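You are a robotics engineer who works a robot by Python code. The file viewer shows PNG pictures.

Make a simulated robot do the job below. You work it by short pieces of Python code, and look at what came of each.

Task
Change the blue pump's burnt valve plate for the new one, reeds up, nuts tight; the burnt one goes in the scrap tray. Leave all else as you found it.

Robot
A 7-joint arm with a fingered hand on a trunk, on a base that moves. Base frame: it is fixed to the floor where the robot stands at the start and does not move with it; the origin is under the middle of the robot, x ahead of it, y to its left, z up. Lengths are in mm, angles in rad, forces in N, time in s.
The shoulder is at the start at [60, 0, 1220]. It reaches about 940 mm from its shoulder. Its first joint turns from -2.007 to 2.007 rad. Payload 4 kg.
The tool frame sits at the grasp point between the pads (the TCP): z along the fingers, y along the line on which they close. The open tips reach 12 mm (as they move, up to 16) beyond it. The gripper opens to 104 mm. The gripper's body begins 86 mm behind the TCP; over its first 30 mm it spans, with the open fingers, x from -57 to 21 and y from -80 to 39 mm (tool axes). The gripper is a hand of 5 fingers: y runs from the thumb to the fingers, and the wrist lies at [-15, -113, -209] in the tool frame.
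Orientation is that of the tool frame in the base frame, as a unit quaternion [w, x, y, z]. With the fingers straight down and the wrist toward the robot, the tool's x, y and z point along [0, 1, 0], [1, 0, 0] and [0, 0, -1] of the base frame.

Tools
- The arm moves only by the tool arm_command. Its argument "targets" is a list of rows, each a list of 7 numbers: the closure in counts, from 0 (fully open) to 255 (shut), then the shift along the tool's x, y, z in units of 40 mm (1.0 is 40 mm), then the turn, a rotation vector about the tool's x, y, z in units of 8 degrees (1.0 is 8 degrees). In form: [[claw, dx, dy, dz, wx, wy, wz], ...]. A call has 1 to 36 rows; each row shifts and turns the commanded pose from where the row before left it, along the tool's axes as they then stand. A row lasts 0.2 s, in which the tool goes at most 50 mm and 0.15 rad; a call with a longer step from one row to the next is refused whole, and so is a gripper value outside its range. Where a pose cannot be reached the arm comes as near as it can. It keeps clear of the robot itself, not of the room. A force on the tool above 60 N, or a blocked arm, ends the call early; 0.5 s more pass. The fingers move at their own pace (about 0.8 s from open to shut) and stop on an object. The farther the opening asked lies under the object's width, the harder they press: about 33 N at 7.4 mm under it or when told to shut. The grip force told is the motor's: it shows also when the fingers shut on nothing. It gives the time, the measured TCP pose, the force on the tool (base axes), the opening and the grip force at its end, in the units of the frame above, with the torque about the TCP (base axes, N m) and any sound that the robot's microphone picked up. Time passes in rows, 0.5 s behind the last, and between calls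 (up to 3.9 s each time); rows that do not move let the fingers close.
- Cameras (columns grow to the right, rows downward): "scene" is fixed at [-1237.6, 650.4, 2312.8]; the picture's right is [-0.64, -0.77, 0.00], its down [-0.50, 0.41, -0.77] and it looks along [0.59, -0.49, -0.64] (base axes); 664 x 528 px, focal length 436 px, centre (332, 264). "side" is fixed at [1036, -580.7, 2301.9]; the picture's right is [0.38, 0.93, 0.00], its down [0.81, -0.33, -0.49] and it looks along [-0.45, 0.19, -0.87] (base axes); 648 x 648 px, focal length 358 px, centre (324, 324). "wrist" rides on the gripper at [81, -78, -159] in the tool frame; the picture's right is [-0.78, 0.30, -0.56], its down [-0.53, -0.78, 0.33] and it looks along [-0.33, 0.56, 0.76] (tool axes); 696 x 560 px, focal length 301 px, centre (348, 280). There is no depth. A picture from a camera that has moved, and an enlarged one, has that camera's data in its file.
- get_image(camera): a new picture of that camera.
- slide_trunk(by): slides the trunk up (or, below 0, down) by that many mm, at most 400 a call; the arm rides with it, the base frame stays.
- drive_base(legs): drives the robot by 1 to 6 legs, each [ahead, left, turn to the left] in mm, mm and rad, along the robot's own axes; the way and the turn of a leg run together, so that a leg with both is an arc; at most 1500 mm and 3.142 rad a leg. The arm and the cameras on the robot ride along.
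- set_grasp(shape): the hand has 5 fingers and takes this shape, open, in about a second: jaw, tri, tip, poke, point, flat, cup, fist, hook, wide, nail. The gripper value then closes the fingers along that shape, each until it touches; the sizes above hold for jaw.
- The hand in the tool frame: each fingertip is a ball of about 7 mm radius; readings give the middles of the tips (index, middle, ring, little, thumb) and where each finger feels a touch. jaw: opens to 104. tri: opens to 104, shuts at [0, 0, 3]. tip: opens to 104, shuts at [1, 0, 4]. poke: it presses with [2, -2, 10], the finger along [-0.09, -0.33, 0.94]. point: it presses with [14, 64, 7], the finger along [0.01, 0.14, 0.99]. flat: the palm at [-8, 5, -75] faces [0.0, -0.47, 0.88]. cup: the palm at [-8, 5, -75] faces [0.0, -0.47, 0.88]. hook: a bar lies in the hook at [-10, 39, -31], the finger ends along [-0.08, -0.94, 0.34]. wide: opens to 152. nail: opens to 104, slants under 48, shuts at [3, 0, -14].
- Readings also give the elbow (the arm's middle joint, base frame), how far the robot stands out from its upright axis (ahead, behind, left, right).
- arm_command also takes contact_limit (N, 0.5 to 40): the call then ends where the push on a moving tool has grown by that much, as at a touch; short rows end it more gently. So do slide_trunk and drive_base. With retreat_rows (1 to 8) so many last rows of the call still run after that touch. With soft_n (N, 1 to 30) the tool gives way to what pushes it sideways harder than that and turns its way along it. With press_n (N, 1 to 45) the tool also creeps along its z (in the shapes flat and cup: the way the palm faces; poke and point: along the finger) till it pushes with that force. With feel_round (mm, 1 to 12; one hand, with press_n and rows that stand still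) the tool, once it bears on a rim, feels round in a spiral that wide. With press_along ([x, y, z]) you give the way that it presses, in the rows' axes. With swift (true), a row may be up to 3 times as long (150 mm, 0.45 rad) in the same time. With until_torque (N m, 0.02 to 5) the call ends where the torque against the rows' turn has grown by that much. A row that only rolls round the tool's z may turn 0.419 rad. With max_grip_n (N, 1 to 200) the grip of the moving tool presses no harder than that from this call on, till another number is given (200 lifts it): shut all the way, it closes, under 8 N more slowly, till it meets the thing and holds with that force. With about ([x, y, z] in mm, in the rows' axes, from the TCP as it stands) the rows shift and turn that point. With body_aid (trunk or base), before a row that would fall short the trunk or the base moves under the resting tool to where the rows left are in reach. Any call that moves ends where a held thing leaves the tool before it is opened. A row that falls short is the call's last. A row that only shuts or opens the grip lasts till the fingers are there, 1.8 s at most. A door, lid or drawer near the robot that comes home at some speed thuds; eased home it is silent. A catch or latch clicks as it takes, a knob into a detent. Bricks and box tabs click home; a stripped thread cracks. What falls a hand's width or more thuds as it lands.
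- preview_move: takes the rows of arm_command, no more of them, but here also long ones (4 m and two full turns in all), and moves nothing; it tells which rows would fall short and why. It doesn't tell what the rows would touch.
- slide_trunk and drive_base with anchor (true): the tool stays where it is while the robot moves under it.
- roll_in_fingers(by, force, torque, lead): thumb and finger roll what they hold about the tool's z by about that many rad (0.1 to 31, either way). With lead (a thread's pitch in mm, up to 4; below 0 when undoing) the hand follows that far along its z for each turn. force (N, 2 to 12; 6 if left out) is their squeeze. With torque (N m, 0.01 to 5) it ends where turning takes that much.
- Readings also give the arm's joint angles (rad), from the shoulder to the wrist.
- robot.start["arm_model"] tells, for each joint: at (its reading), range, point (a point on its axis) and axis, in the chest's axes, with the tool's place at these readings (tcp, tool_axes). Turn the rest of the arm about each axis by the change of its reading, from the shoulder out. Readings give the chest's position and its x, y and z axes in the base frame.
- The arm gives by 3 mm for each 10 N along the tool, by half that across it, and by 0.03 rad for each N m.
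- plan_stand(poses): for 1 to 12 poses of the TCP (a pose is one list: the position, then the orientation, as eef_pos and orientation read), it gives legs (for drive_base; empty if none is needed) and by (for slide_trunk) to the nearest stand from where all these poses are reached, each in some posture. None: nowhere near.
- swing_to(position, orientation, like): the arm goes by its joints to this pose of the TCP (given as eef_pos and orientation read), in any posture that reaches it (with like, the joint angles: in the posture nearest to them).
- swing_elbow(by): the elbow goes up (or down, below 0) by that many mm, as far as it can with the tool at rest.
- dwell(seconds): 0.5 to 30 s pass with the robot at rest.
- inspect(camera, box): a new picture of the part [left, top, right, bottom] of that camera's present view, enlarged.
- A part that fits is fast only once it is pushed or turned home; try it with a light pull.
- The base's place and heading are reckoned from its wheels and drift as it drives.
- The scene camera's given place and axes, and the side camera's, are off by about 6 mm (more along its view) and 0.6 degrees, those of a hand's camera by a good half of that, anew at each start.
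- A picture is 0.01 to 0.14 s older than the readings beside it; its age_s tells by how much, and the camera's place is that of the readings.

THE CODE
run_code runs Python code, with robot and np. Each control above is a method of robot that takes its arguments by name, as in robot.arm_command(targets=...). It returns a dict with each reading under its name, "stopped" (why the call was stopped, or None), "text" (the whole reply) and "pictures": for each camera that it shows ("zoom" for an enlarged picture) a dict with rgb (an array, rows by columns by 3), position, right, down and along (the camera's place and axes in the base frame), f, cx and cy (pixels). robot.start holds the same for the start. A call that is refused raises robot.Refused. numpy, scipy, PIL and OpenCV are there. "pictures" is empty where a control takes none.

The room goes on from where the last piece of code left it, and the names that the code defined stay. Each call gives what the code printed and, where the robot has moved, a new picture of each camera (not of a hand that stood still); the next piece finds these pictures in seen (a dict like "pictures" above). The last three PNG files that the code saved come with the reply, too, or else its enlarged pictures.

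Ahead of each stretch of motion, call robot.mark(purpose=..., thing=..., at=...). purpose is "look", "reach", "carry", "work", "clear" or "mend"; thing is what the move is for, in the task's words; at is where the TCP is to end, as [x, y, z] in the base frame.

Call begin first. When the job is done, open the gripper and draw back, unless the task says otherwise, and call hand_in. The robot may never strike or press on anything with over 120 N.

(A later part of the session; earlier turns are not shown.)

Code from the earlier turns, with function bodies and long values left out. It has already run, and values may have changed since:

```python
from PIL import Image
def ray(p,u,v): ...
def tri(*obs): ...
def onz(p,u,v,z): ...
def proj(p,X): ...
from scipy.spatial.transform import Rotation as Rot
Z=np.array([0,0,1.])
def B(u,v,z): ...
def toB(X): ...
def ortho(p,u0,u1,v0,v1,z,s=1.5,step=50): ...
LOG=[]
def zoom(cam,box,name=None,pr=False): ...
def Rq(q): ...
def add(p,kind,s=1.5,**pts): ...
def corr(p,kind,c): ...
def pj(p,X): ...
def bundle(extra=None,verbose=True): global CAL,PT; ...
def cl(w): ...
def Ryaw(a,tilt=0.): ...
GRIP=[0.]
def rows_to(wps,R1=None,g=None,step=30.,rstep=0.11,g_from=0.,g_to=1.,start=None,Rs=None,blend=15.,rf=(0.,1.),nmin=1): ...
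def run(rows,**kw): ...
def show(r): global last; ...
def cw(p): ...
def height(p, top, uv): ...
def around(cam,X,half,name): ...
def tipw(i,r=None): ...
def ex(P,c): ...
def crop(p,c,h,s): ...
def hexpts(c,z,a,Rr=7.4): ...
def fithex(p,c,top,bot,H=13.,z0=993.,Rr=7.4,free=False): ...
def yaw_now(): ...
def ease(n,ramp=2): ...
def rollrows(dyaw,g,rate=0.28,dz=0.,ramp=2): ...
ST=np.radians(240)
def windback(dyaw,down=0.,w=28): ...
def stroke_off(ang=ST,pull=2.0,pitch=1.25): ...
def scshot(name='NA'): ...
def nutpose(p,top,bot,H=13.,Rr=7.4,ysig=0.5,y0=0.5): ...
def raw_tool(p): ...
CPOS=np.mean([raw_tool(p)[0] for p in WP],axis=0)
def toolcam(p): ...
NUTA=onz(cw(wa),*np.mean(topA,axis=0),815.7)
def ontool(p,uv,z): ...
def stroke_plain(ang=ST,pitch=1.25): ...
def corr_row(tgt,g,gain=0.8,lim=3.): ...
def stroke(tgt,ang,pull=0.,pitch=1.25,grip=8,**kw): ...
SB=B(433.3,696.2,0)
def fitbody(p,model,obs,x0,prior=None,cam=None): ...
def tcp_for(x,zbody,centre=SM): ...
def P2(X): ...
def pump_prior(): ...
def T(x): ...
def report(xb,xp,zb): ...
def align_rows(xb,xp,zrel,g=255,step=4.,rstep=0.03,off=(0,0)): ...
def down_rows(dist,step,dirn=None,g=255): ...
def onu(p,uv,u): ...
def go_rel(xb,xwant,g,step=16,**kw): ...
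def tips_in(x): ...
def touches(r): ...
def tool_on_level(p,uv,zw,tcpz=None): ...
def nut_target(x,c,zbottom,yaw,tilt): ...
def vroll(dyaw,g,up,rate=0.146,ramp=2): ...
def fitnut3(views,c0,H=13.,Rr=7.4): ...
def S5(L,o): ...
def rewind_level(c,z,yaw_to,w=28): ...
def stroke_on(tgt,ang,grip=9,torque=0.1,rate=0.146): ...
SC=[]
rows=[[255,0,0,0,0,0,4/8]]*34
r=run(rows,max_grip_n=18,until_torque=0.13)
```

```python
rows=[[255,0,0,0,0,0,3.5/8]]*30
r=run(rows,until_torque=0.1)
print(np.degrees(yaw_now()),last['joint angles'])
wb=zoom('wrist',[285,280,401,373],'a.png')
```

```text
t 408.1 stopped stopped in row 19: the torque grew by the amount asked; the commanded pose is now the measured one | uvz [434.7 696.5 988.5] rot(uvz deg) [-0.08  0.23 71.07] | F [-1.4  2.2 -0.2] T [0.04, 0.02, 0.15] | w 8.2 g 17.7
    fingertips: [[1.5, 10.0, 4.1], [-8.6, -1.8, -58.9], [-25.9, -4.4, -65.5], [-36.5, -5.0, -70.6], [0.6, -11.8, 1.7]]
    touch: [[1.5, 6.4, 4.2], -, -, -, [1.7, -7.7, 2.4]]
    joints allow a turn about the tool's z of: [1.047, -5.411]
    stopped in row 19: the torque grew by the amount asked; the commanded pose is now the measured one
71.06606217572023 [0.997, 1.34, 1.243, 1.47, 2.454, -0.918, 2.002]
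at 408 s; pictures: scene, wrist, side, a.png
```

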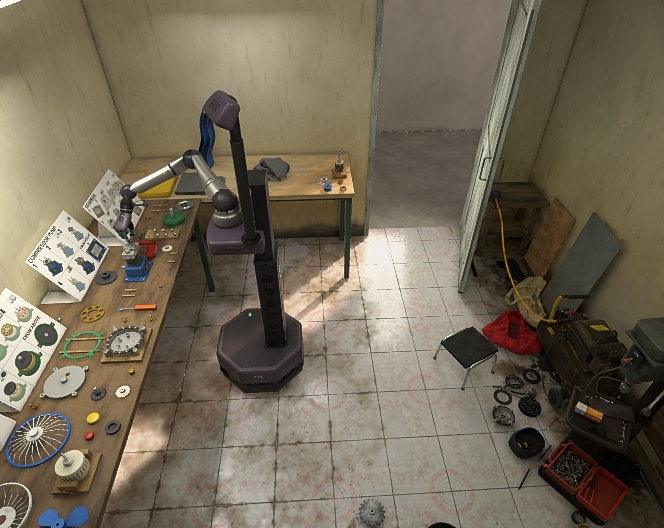

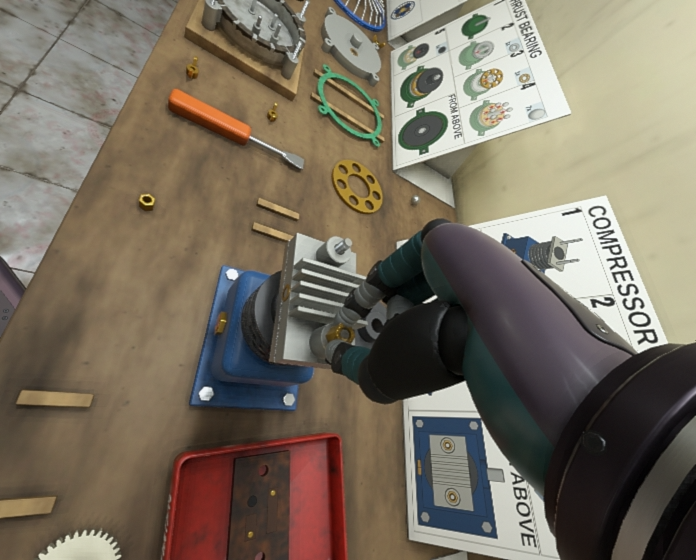

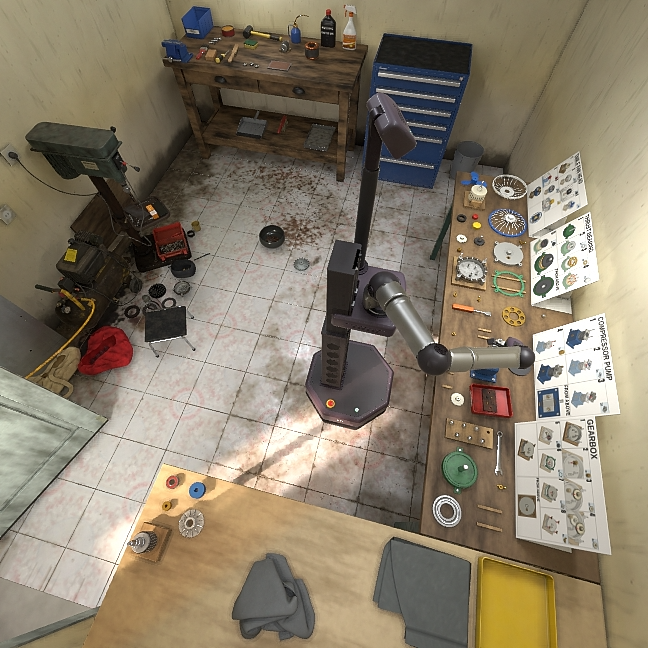

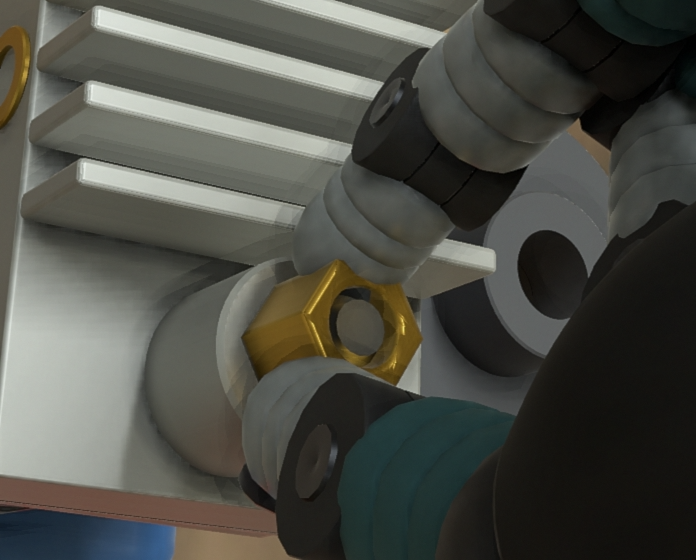

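```python
f0=fithex(cw(wb),PT['NB'],[(338,259),(398,277),(423,340),(306,312)],[(243,338)],z0=991,free=True);print(f0)
r=run([[255,0,0,0,0,0,2/8]]*5+[[255,0,0,0,0,0,0]]*2,until_torque=0.07)
print(np.degrees(yaw_now()))
wa=zoom('wrist',[285,280,401,373],'a.png')
```

```text
(np.float64(988.87), np.float64(28.0), array([0.86, 0.28]), np.float64(5.2))
t 409.5 stopped stopped in row 5: the held thing left the tool; the commanded pose is now the measured one | uvz [426.8 696.5 989. ] rot(uvz deg) [-0.19  0.58 66.03] | F [-7.7  0.9 -0.9] T [0.02, -0.03, 0.03] | w 3.2 g 18.4
    fingertips: [[1.6, 3.6, 3.3], [-8.6, -1.8, -58.9], [-25.9, -4.4, -65.5], [-36.5, -5.0, -70.6], [10.1, 3.6, -1.6]]
    joints allow a turn about the tool's z of: [0.873, -5.411]
    stopped in row 5: the held thing left the tool; the commanded pose is now the measured one
66.02774946903953
at 409 s; pictures: scene, wrist, side, a.png
```

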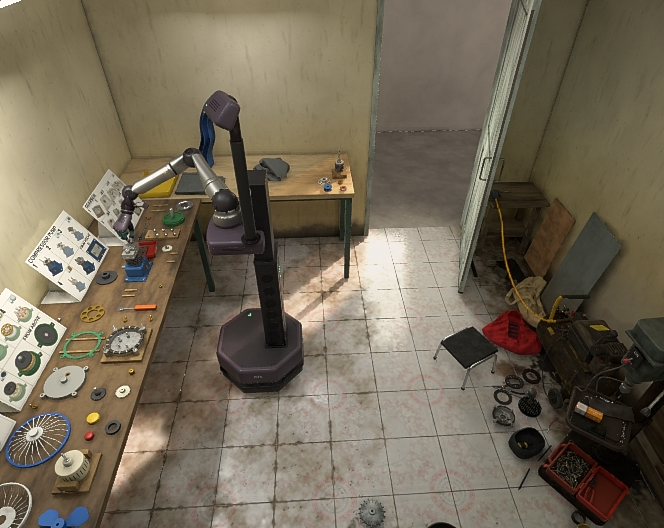

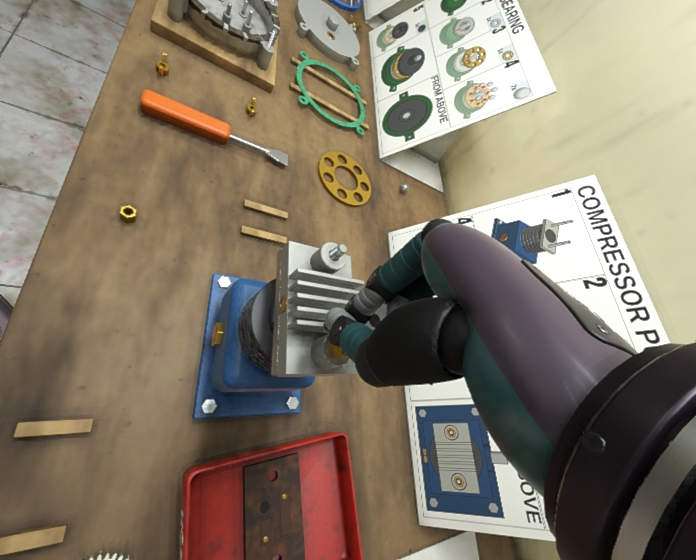

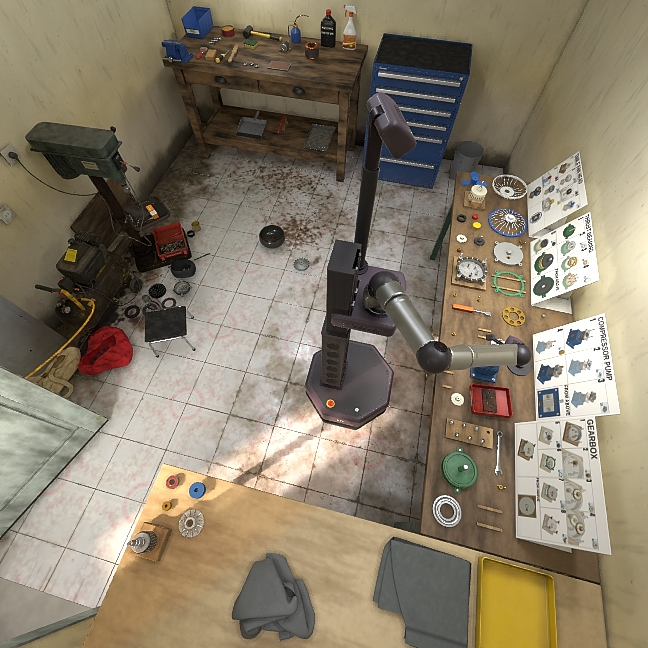

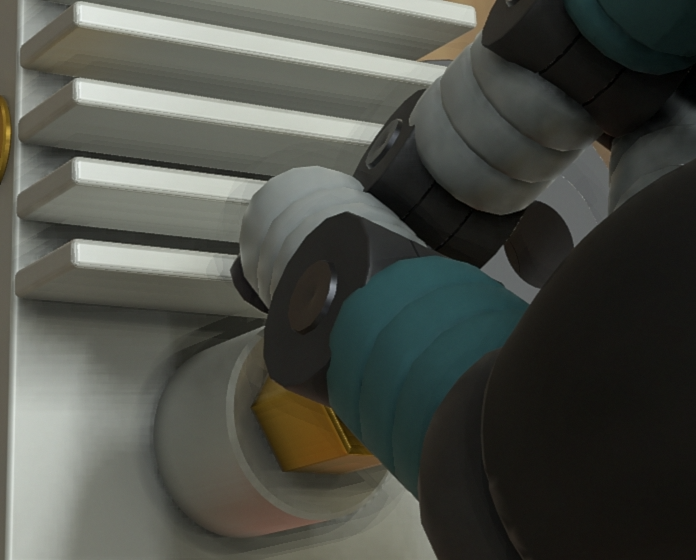

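```python
robot.mark(purpose='clear',thing='nut on the right stud',at=list(map(float,B(424,696,1015))))
Rm=Rq(last['orientation'])
d=Rm.T@B(-1.5,0,3)
rows=[[255]+list(map(float,d/40))+[0,0,0]]+down_rows(12,6,Rm.T@Z)+down_rows(12,6,Rm.T@Z,g=cl(28))+[[cl(28),0,0,0,0,0,0]]
r=run(rows,max_grip_n=5)
wa=zoom('wrist',[270,295,386,388],'a.png');s2=around('scene',B(433,697,985),20,'b.png');s1=around('side',B(433,697,985),20,'c.png')
```

```text
t 412.0 stopped None | uvz [ 427.   695.1 1015.7] rot(uvz deg) [-0.38  0.39 66.06] | F [-0.2 -0.3 -0.3] T [-0.03, 0.01, 0.01] | w 26.6 g 0.0
    fingertips: [[0.7, 20.3, 3.5], [-8.5, -4.4, -46.8], [-24.9, -7.0, -55.7], [-37.2, -7.8, -62.2], [0.6, -21.2, 2.9]]
    joints allow a turn about the tool's z of: [0.873, -5.585]
at 412 s; pictures: scene, wrist, side, a.png, b.png, c.png
```

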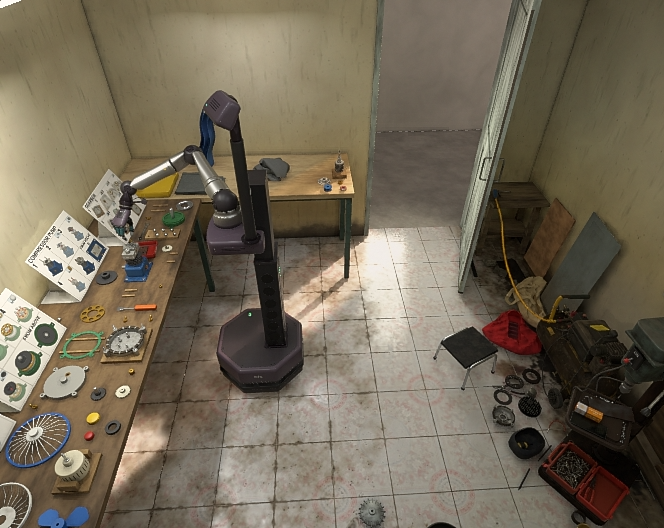

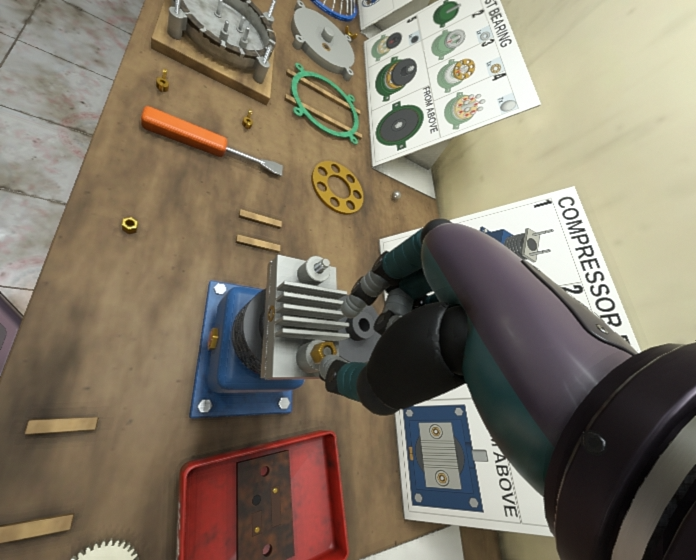

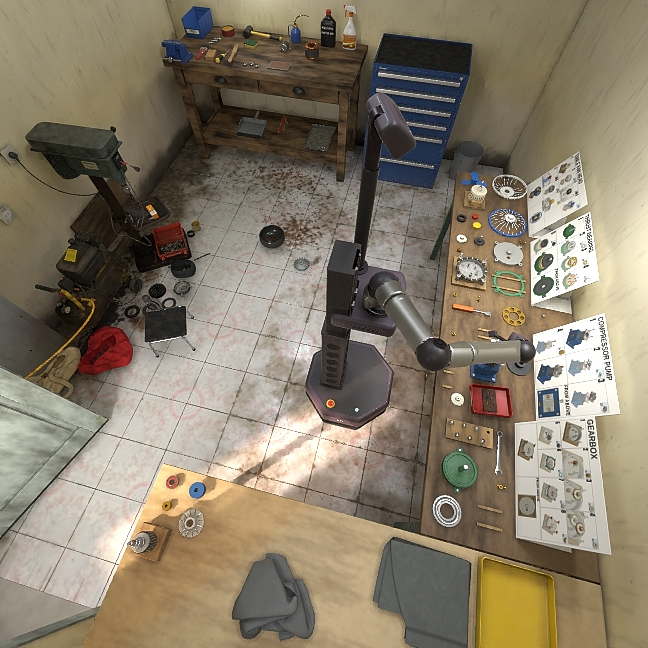

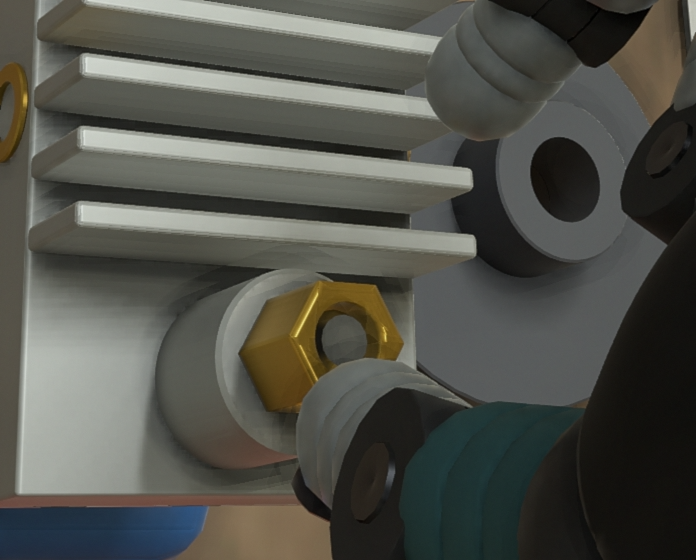

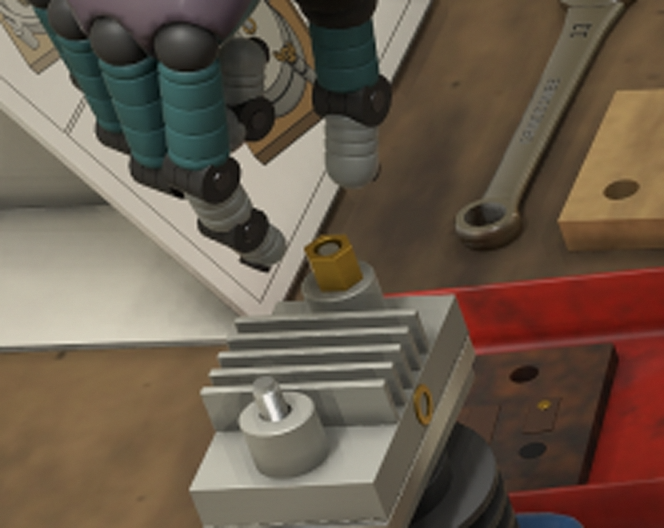

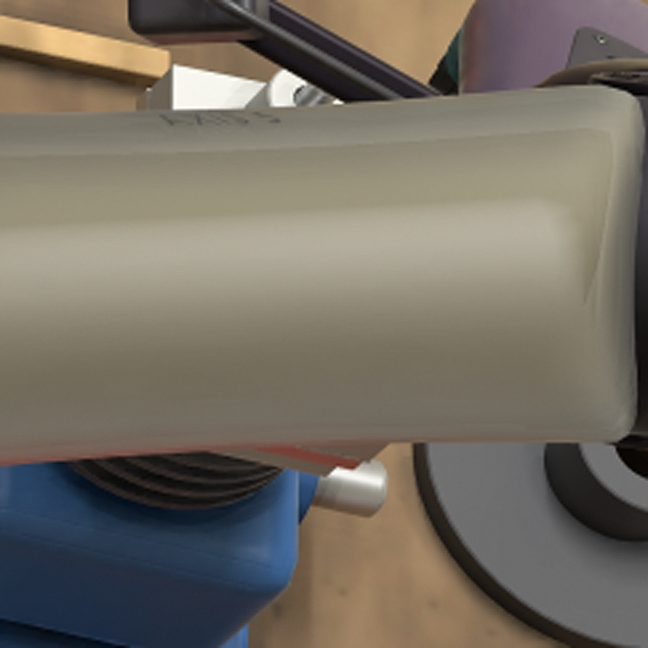

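```python
print('right nut',fithex(cw(wa),PT['NB'],[(319,281),(377,284),(404,343),(293,338)],[(240,352),(266,410)],z0=991,free=True))
def rows_yaw(wps,dyaw,Rend,g=None,rate=0.143,blend=50,pf=(0,1),extra=0):
    p0=np.array(last['eef_pos'],float);Ra=Rq(last['orientation'])
    n=int(np.ceil(abs(dyaw)/rate))+2;e=np.concatenate([ease(n,2),np.ones(extra)]);n+=extra
    # position samples from the usual smooth path
    tmp=rows_to(wps,None,step=1e9,blend=blend,Rs=np.eye(3),nmin=int(round(n*(pf[1]-pf[0]))))
    P=p0+np.cumsum(np.array(tmp)[:,1:4]*40,axis=0)
    k0=int(round(n*pf[0]));P=np.vstack([np.tile(p0,(k0,1)),P]);P=np.vstack([P,np.tile(P[-1],(max(0,n-len(P)),1))])[:n]
    rest=Rot.from_matrix((Rot.from_rotvec(Z*dyaw).as_matrix()@Ra).T@Rend).as_rotvec()
    rows=[];pp=p0;Rp=Ra;g=GRIP[0] if g is None else g
    for k in range(n):
        Rk=Rot.from_rotvec(Z*dyaw*e[k]).as_matrix()@Ra@Rot.from_rotvec(rest*e[k]).as_matrix()
        rows.append([float(g)]+list(map(float,Rp.T@(P[k]-pp)/40))+list(map(float,Rot.from_matrix(Rp.T@Rk).as_rotvec()/np.radians(8))))
        pp=P[k];Rp=Rk
    return rows
yA=np.radians(-58.2);RNA=Ryaw(yA,np.radians(-2.5))
dy=(yA-yaw_now())%(2*np.pi)
rows=rows_yaw([B(400,670,1030),B(276,554,1025),B(276,554,842)],dy,RNA,g=cl(28),blend=60,extra=2)
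print(len(rows),np.degrees(dy));print(robot.preview_move(targets=rows)['text'])
# clearance of camera and knuckles from the pump along the way
p=np.array(last['eef_pos']);Rm=Rq(last['orientation'])
for i,rw in enumerate(rows):
    p=p+Rm@np.array(rw[1:4])*40;Rm=Rm@Rot.from_rotvec(np.array(rw[4:])*np.radians(8)).as_matrix()
    if i%3==0: print(i,toB(p),toB(p+Rm@CPOS))
```

```text
right nut (np.float64(990.7), np.float64(29.8), array([1.34, 0.32]), np.float64(7.1))
33 235.74128430591676
every row is in reach
fingertips at the last pose, as now bent (base frame): [[570.0, 287.0, 839.0], [542.0, 280.0, 889.0], [538.0, 264.0, 897.0], [536.0, 252.0, 903.0], [527.0, 290.0, 838.0]]
0 [ 423.5  691.9 1017.5] [ 467.7  588.7 1176.5]
3 [ 408.6  678.  1025.2] [ 488.4  598.3 1183.7]
6 [ 386.8  657.7 1029.4] [ 493.2  618.2 1187.6]
9 [ 360.2  632.7 1028.4] [ 473.9  641.2 1186.1]
12 [ 330.3  604.8 1027.2] [ 430.8  660.2 1184.4]
15 [ 299.3  575.8 1021.3] [ 367.9  668.4 1178.1]
18 [278.6 556.4 990.4] [ 302.6  669.8 1146.7]
21 [276.  554.  948.9] [ 250.5  667.7 1104.7]
24 [276.  554.  910.7] [ 205.1  647.3 1066.1]
27 [276.  554.  878.2] [ 172.2  609.7 1033.1]
30 [276.  554.  853.3] [ 160.3  578.2 1007.9]
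at 412 s; pictures: scene, wrist, side
```

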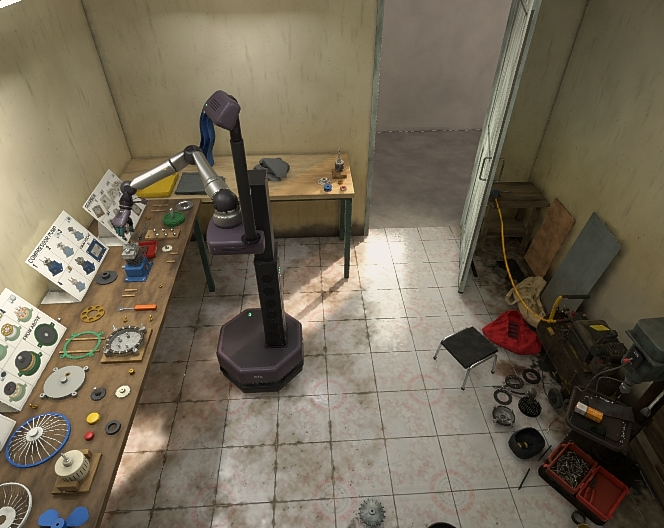

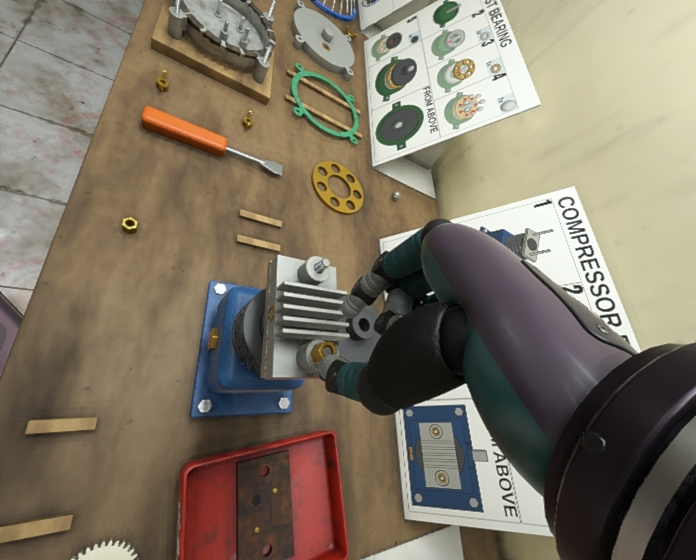

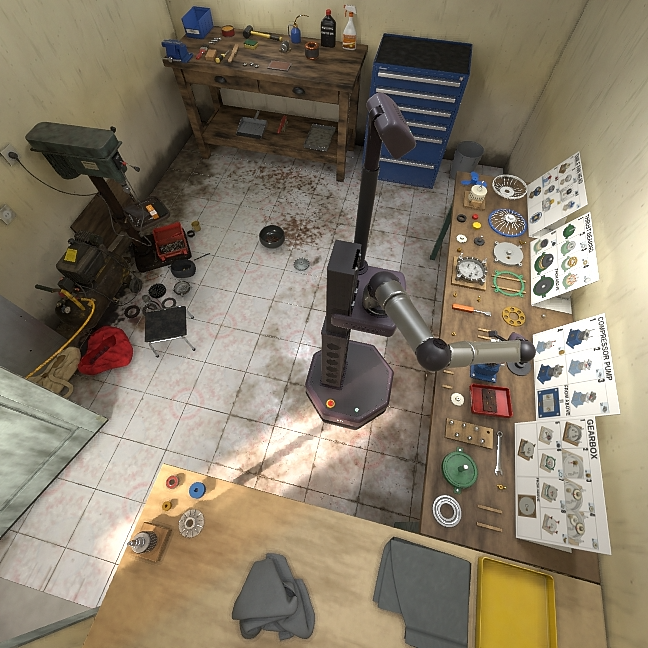

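```python
print(len(rows), GRIP)
print(robot.preview_move(targets=rows)['text'][:600])
print(toB(np.array(last['eef_pos'])), yaw_now())
```

```text
33 [186.34615384615387]
every row is in reach
fingertips at the last pose, as now bent (base frame): [[570.0, 287.0, 839.0], [542.0, 280.0, 889.0], [538.0, 264.0, 897.0], [536.0, 252.0, 903.0], [527.0, 290.0, 838.0]]
[ 427.   695.1 1015.7] 1.1529420885006032
at 412 s; pictures: scene, wrist, side
```

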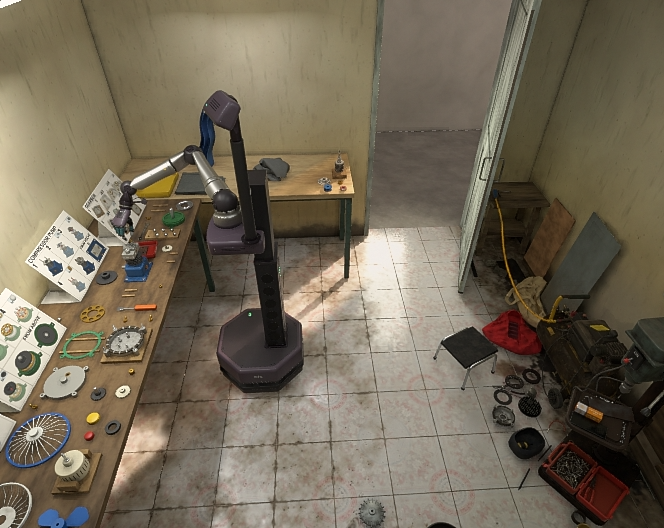

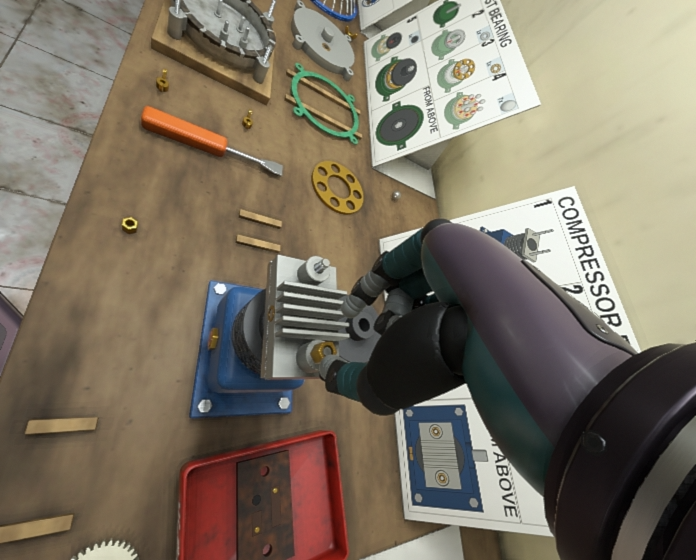

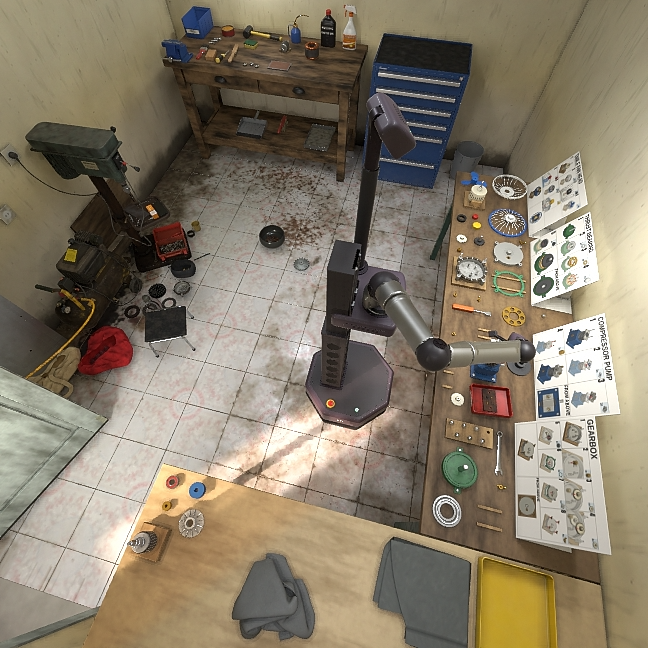

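```python
print(toB(np.array([548.5,288.5,838.5])))
robot.mark(purpose='reach',thing='nut for the left stud',at=[float(x) for x in B(276,554,812.5)])
r=run(rows)
print(np.degrees(yaw_now()), r['text'])
p=zoom('wrist',[285,280,401,373],'z1.png')
```

```text
[275.1 555.3 838.5]
t 419.9 stopped None | uvz [275.6 554.5 841.8] rot(uvz deg) [  2.34  -1.   -58.39] | F [0.1 0.1 0.4] T [0.01, 0.0, 0.01] | w 26.6 g 0.0
    fingertips: [[0.7, 20.3, 3.5], [-8.5, -4.4, -46.8], [-24.9, -7.0, -55.7], [-37.2, -7.8, -62.2], [0.6, -21.2, 2.9]]
    joints allow a turn about the tool's z of: [4.712, -5.411]
-58.40153816622973 clock: 419.9
eef_pos: [548.4, 287.5, 841.8]
orientation: [0.014, 0.733, 0.68, 0.016]
contact_force: [0.1, 0.0, 0.4]
ft_torque: [0.01, 0.0, 0.01]
width: 26.6
grip_force: 0.0
shape: tip
fingertips: [[0.7, 20.3, 3.5], [-8.5, -4.4, -46.8], [-24.9, -7.0, -55.7], [-37.2, -7.8, -62.2], [0.6, -21.2, 2.9]]
joint angles: [0.11, 1.361, 0.81, 1.925, 1.272, -1.445, -0.262]
elbow: [648.3, 170.9, 1293.8]
joints allow a turn about the tool's z of: [4.712, -5.411]
trunk travel left (down, up): [-801.0, 189.0]
robot x, y, heading: [379.1, -130.1, 0.933]
stands out: [472.0, 276.0, 276.0, 276.0]
chest position: [380.5, -127.0, 1220.1]
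chest axes: [[0.5927, 0.8054, -0.0017], [-0.8054, 0.5927, -0.0009], [0.0003, 0.0019, 1.0]]
at 420 s; pictures: scene, wrist, side, z1.png
```

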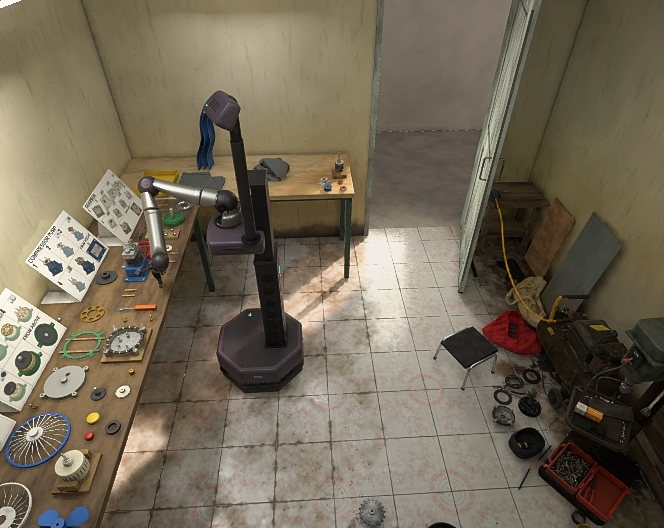

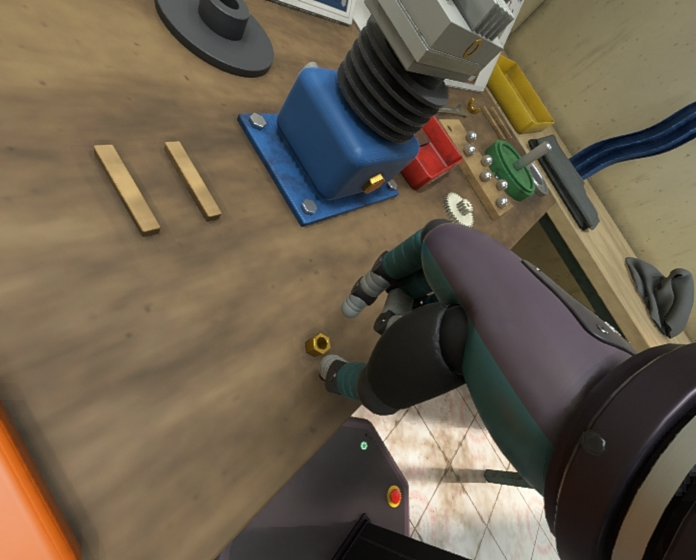

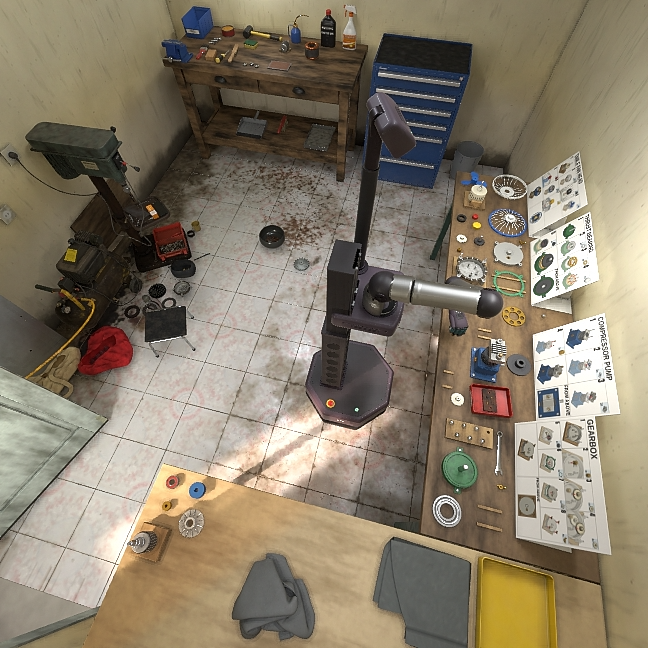

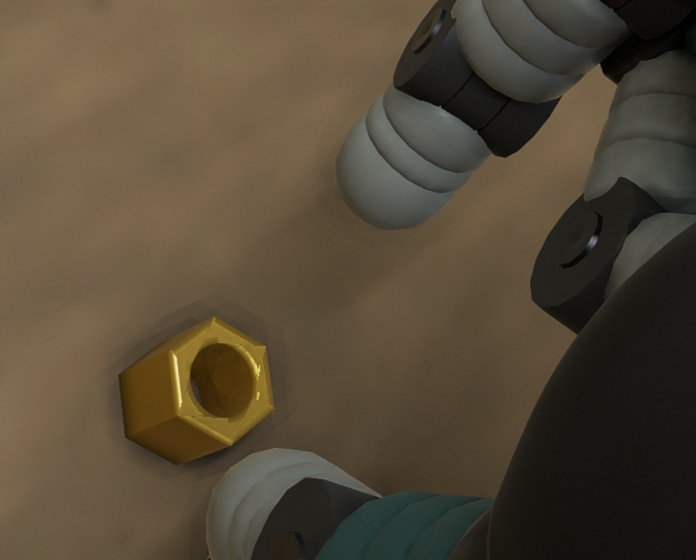

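```python
top6=[(214,317),(265,346),(274,407),(231,446),(179,416),(171,350)]
bot=[(119,374),(126,436),(178,465)]
up=Rq(p['q']).T@Z
T=tool_on_level(p,np.mean(top6,0),814.4);C=T-6.5*up
print('top',T.round(2),'centre',C.round(2),'up',up.round(3))
PP=np.array([tool_on_level(p,uv,814.4) for uv in top6]);d=PP-T
print(np.linalg.norm(d,axis=1).round(2),(np.degrees(np.arctan2(d[:,1],d[:,0]))%60).round(1))
print([tool_on_level(p,uv,801.4).round(1) for uv in bot]);print(PP.round(1))
print('world',toB(np.array(p['tcp'])+Rq(p['q'])@C))
```

```text
top [ 0.35 -1.16 27.38] centre [ 0.32 -1.43 33.87] up [ 0.004  0.042 -0.999]
[7.46 7.51 7.41 7.55 7.33 7.34] [59.6 59.4 57.4 59.5 58.8  0.7]
[array([ 7.6, -1.6, 40.4]), array([ 3.9, -7.9, 40.1]), array([-3.7, -8. , 40.1])]
[[ 4.1  5.3 27.7]
 [-3.3  5.4 27.6]
 [-7.1 -0.8 27.4]
 [-3.5 -7.7 27.1]
 [ 3.9 -7.6 27.1]
 [ 7.7 -1.1 27.4]]
world [275.4 554.9 807.9]
at 420 s; pictures: none, as the robot has not moved
```

```python
d=C-np.array([0.7,-0.3,4.6]);print(d)
tgt=np.array(last['eef_pos'])+Rq(last['orientation'])@d;print(toB(tgt))
n=6;e=np.diff(np.concatenate([[0],ease(n,2)]))
rows=[[cl(26)]+list(map(float,d*k/40))+[0,0,0] for k in e]
r=run(rows,contact_limit=6)
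p=zoom('wrist',[285,280,401,373],'z1.png')
```

```text
[-0.37970311 -1.13455412 29.27137951]
[275.9 554.3 812.5]
t 421.6 stopped None | uvz [276.2 554.1 813.5] rot(uvz deg) [  2.34  -1.   -58.39] | F [-0.4 -0.1  1. ] T [0.0, 0.07, -0.03] | w 24.7 g 0.1
    fingertips: [[0.2, 19.6, 4.6], [-8.5, -4.4, -46.8], [-24.9, -7.0, -55.7], [-37.2, -7.8, -62.2], [0.8, -20.8, 2.5]]
    touch: [-, -, -, -, [4.5, -24.0, 12.2]]
    joints allow a turn about the tool's z of: [4.712, -5.411]
at 422 s; pictures: scene, wrist, side, z1.png
```

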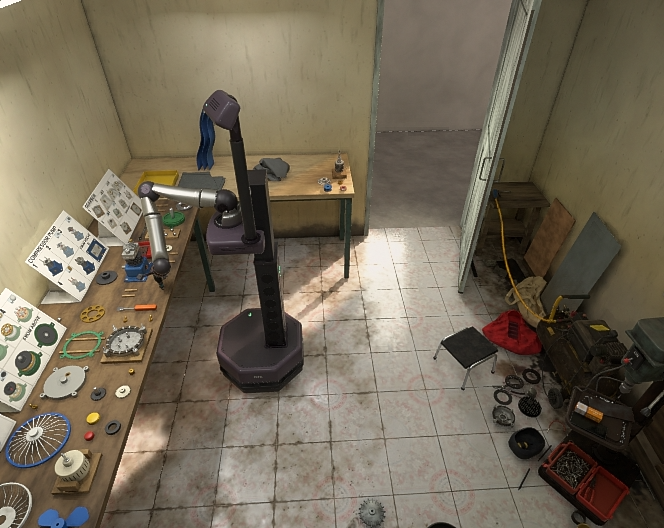

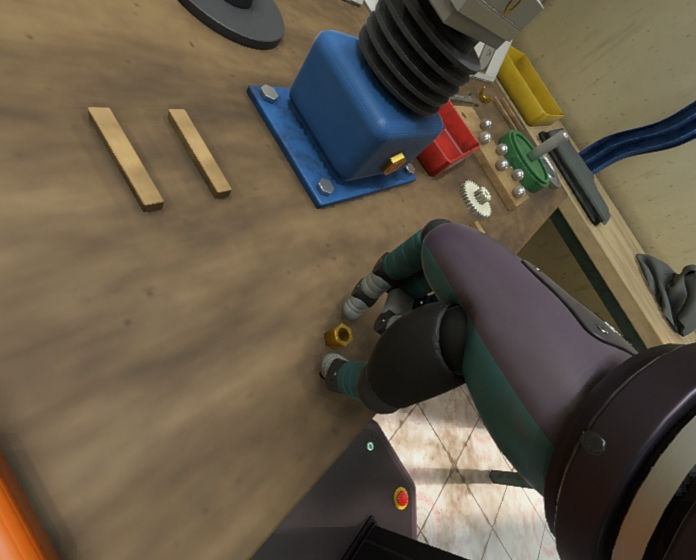

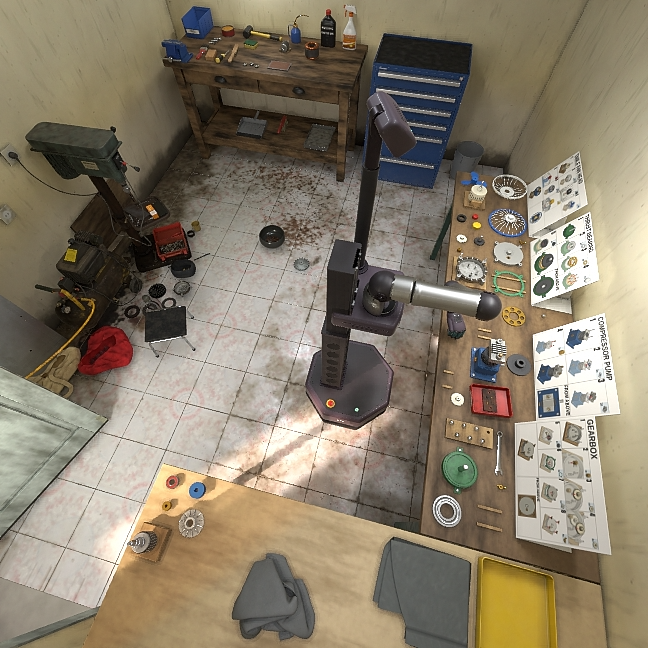

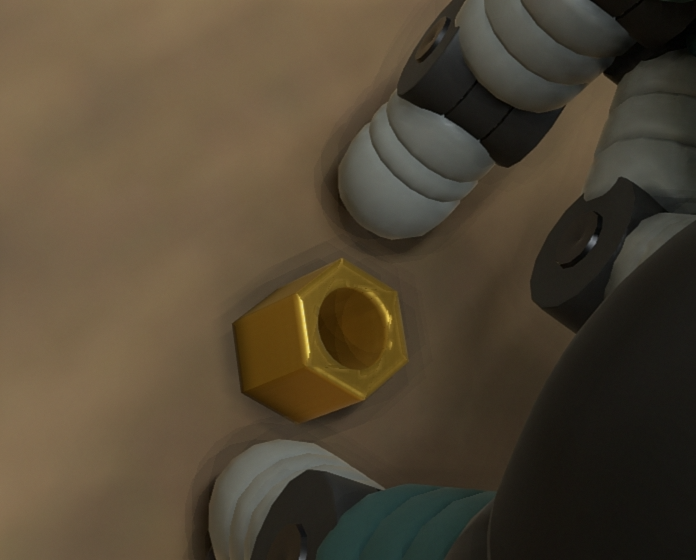

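```python
top6=[(342,258),(398,292),(408,360),(363,401),(306,367),(297,293)]
T=tool_on_level(p,np.mean(top6,0),814.4,tcpz=813.0);print('top',T.round(2))
r=run([[255,0,0,0,0,0,0]]*3,max_grip_n=8)
if r['stopped'] is None and 10<r['width']<15:
    robot.mark(purpose='carry',thing='nut for the left stud',at=[float(x) for x in B(365.4,697,995)])
    up=Rq(last['orientation']).T@Z
    r=run(down_rows(20,5,up))
p=zoom('wrist',[285,280,401,373],'z1.png')
```

```text
top [ 1.2  -1.21 -1.45]
t 423.5 stopped None | uvz [276.1 553.8 813. ] rot(uvz deg) [  2.34  -1.   -58.39] | F [-0.3  0.   0.8] T [-0.01, 0.02, 0.03] | w 8.3 g 8.1
    mean force: [-0.21, 0.07, 1.27]
    fingertips: [[2.3, 7.7, 3.3], [-7.9, -3.5, -55.7], [-24.6, -6.4, -64.3], [-35.9, -7.3, -69.1], [-0.1, -15.2, 2.6]]
    touch: [[1.1, 3.3, 4.0], -, -, -, [0.1, -10.5, 4.4]]
    joints allow a turn about the tool's z of: [4.712, -5.411]
at 424 s; pictures: scene, wrist, side, z1.png
```

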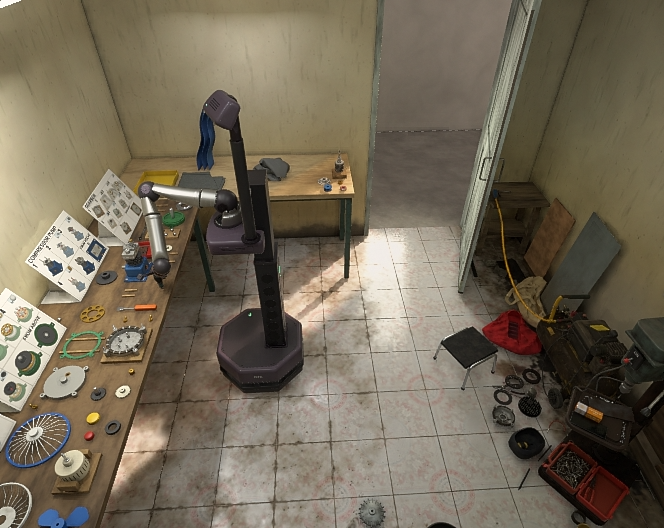

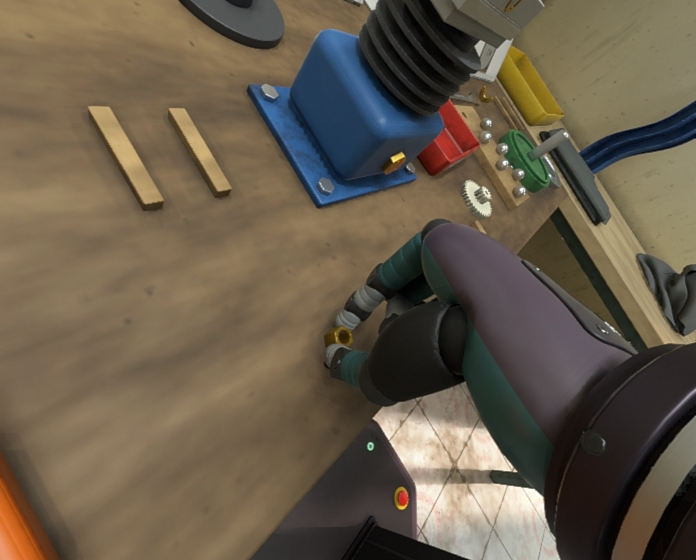

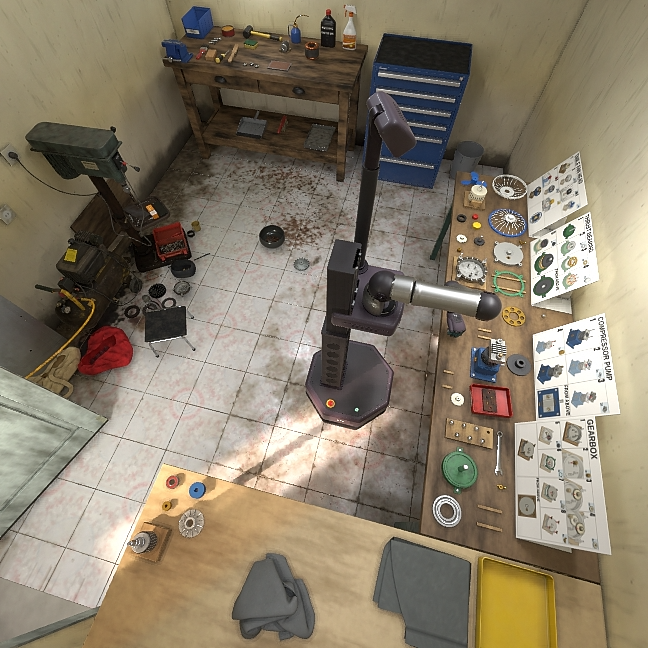

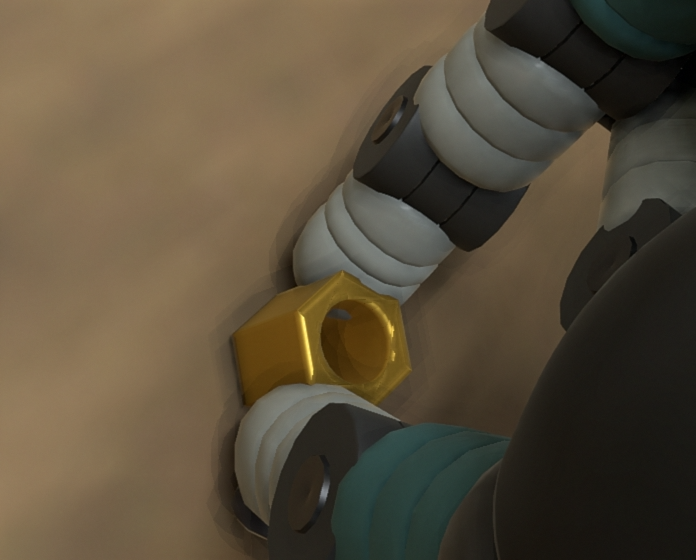

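```python
print([(l['clock'],l['width'],round(l['grip_force'],1)) for l in LOG[-40:]])
robot.mark(purpose='carry',thing='nut for the left stud',at=[float(x) for x in B(365.4,697,995)])
up=Rq(last['orientation']).T@Z
r=run(down_rows(20,5,up))
p=zoom('wrist',[308,312,368,360],'z1.png')
```

```text
[(283.2, 99.0, 0.2), (284.6, 58.8, 0.1), (287.0, 61.6, 0.0), (288.2, 50.3, 13.4), (289.7, 45.6, 13.2), (291.5, 43.7, 13.0), (293.4, 43.7, 12.6), (295.2, 69.6, 0.1), (298.0, 49.8, 13.6), (299.2, 49.4, 14.4), (302.9, 49.1, 14.5), (307.5, 49.0, 13.9), (309.4, 70.2, 0.0), (312.7, 72.9, 0.0), (315.8, 48.9, 14.1), (319.5, 48.8, 14.3), (323.8, 48.4, 13.7), (325.4, 72.3, 0.0), (328.6, 91.8, 0.1), (329.5, 91.8, 0.0), (335.9, 25.5, 0.1), (337.1, 17.4, 7.8), (338.2, 12.7, 8.2), (344.1, 12.0, 7.6), (346.0, 12.1, 8.3), (348.8, 11.7, 8.1), (355.5, 11.4, 8.2), (360.8, 31.4, 0.0), (368.8, 8.8, 8.7), (374.2, 29.7, 0.0), (382.1, 7.3, 12.0), (387.1, 28.9, 0.1), (395.0, 9.2, 11.9), (402.5, 8.2, 18.8), (408.1, 8.2, 17.7), (409.5, 3.2, 18.4), (412.0, 26.6, 0.0), (419.9, 26.6, 0.0), (421.6, 24.7, 0.1), (423.5, 8.3, 8.1)]
t 424.9 stopped None | uvz [275.6 556.2 832.6] rot(uvz deg) [  2.34  -1.   -58.39] | F [-0.8  0.6 -0.2] T [0.02, 0.0, 0.04] | w 7.6 g 7.8
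    fingertips: [[2.9, 9.0, 4.0], [-7.6, -2.5, -58.2], [-25.4, -4.8, -65.2], [-36.2, -5.9, -69.1], [0.1, -14.0, 3.6]]
    touch: [[0.6, 3.9, 4.1], -, -, -, [-0.1, -8.9, 2.9]]
    joints allow a turn about the tool's z of: [4.712, -5.411]
at 425 s; pictures: scene, wrist, side, z1.png
```

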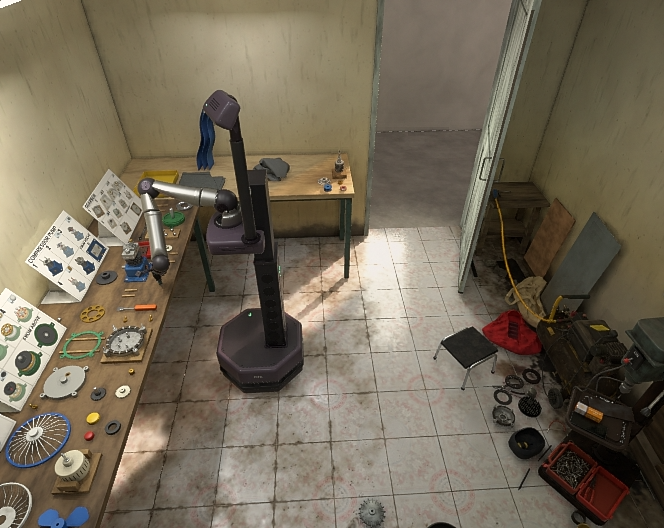

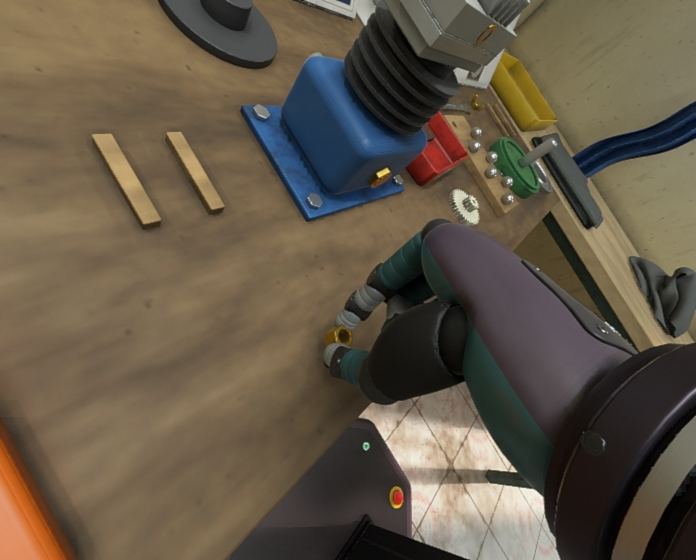

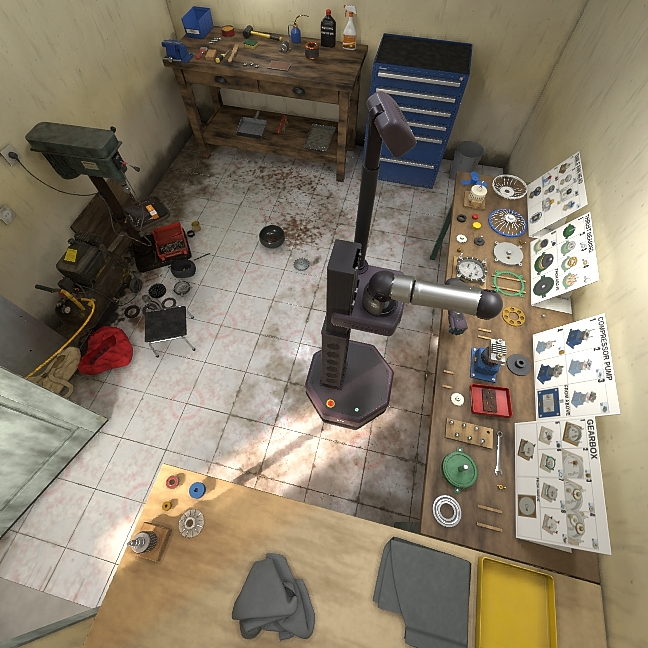

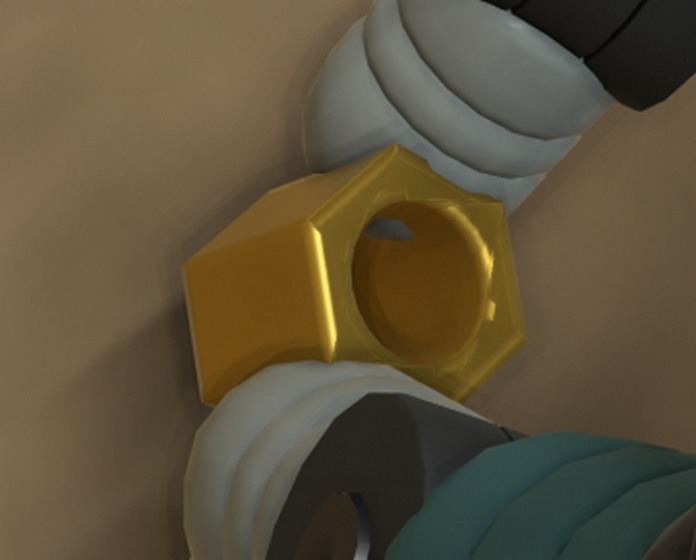

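```python
top=[(397,144),(503,203),(527,340),(463,402),(331,362),(312,221)]
bot=[(183,267),(203,404)]
x=nutpose(p,top,bot,ysig=1.0,y0=-2.3)
q=toolcam(p)
Rm=Rot.from_rotvec([x[3],x[4],0]).as_matrix()
for dz in(-6.5,6.5): print(np.array([pj(q,x[:3]+Rm@[7.4*np.cos(x[5]+k*np.pi/3),7.4*np.sin(x[5]+k*np.pi/3),dz]) for k in range(6)]).round(0).tolist())
x2=nutpose(p,top[:3]+top[4:],bot+[(272,189)],ysig=1.0,y0=-2.3)
print(Rq(last['orientation']).T@Z)
print(PT['NA'],toB(PT['NA']),NUTA)
```

```text
centre [ 0.7 -1.9  4.8] tilt deg [1.8 1.5] ang 56.1 cost 116.5
[[313.0, 219.0], [397.0, 142.0], [502.0, 200.0], [529.0, 334.0], [449.0, 415.0], [339.0, 358.0]]
[[183.0, 270.0], [266.0, 196.0], [368.0, 251.0], [393.0, 379.0], [313.0, 457.0], [206.0, 404.0]]
centre [ 1.3 -2.5  3.8] tilt deg [-0.4  1. ] ang 56.8 cost 7.4
[ 0.00441538  0.04227804 -0.99909613]
[704.66739835 350.34050657 991.3429422 ] [365.4 697.  991.3] [549.2 287.8 815.7]
at 425 s; pictures: none, as the robot has not moved
```

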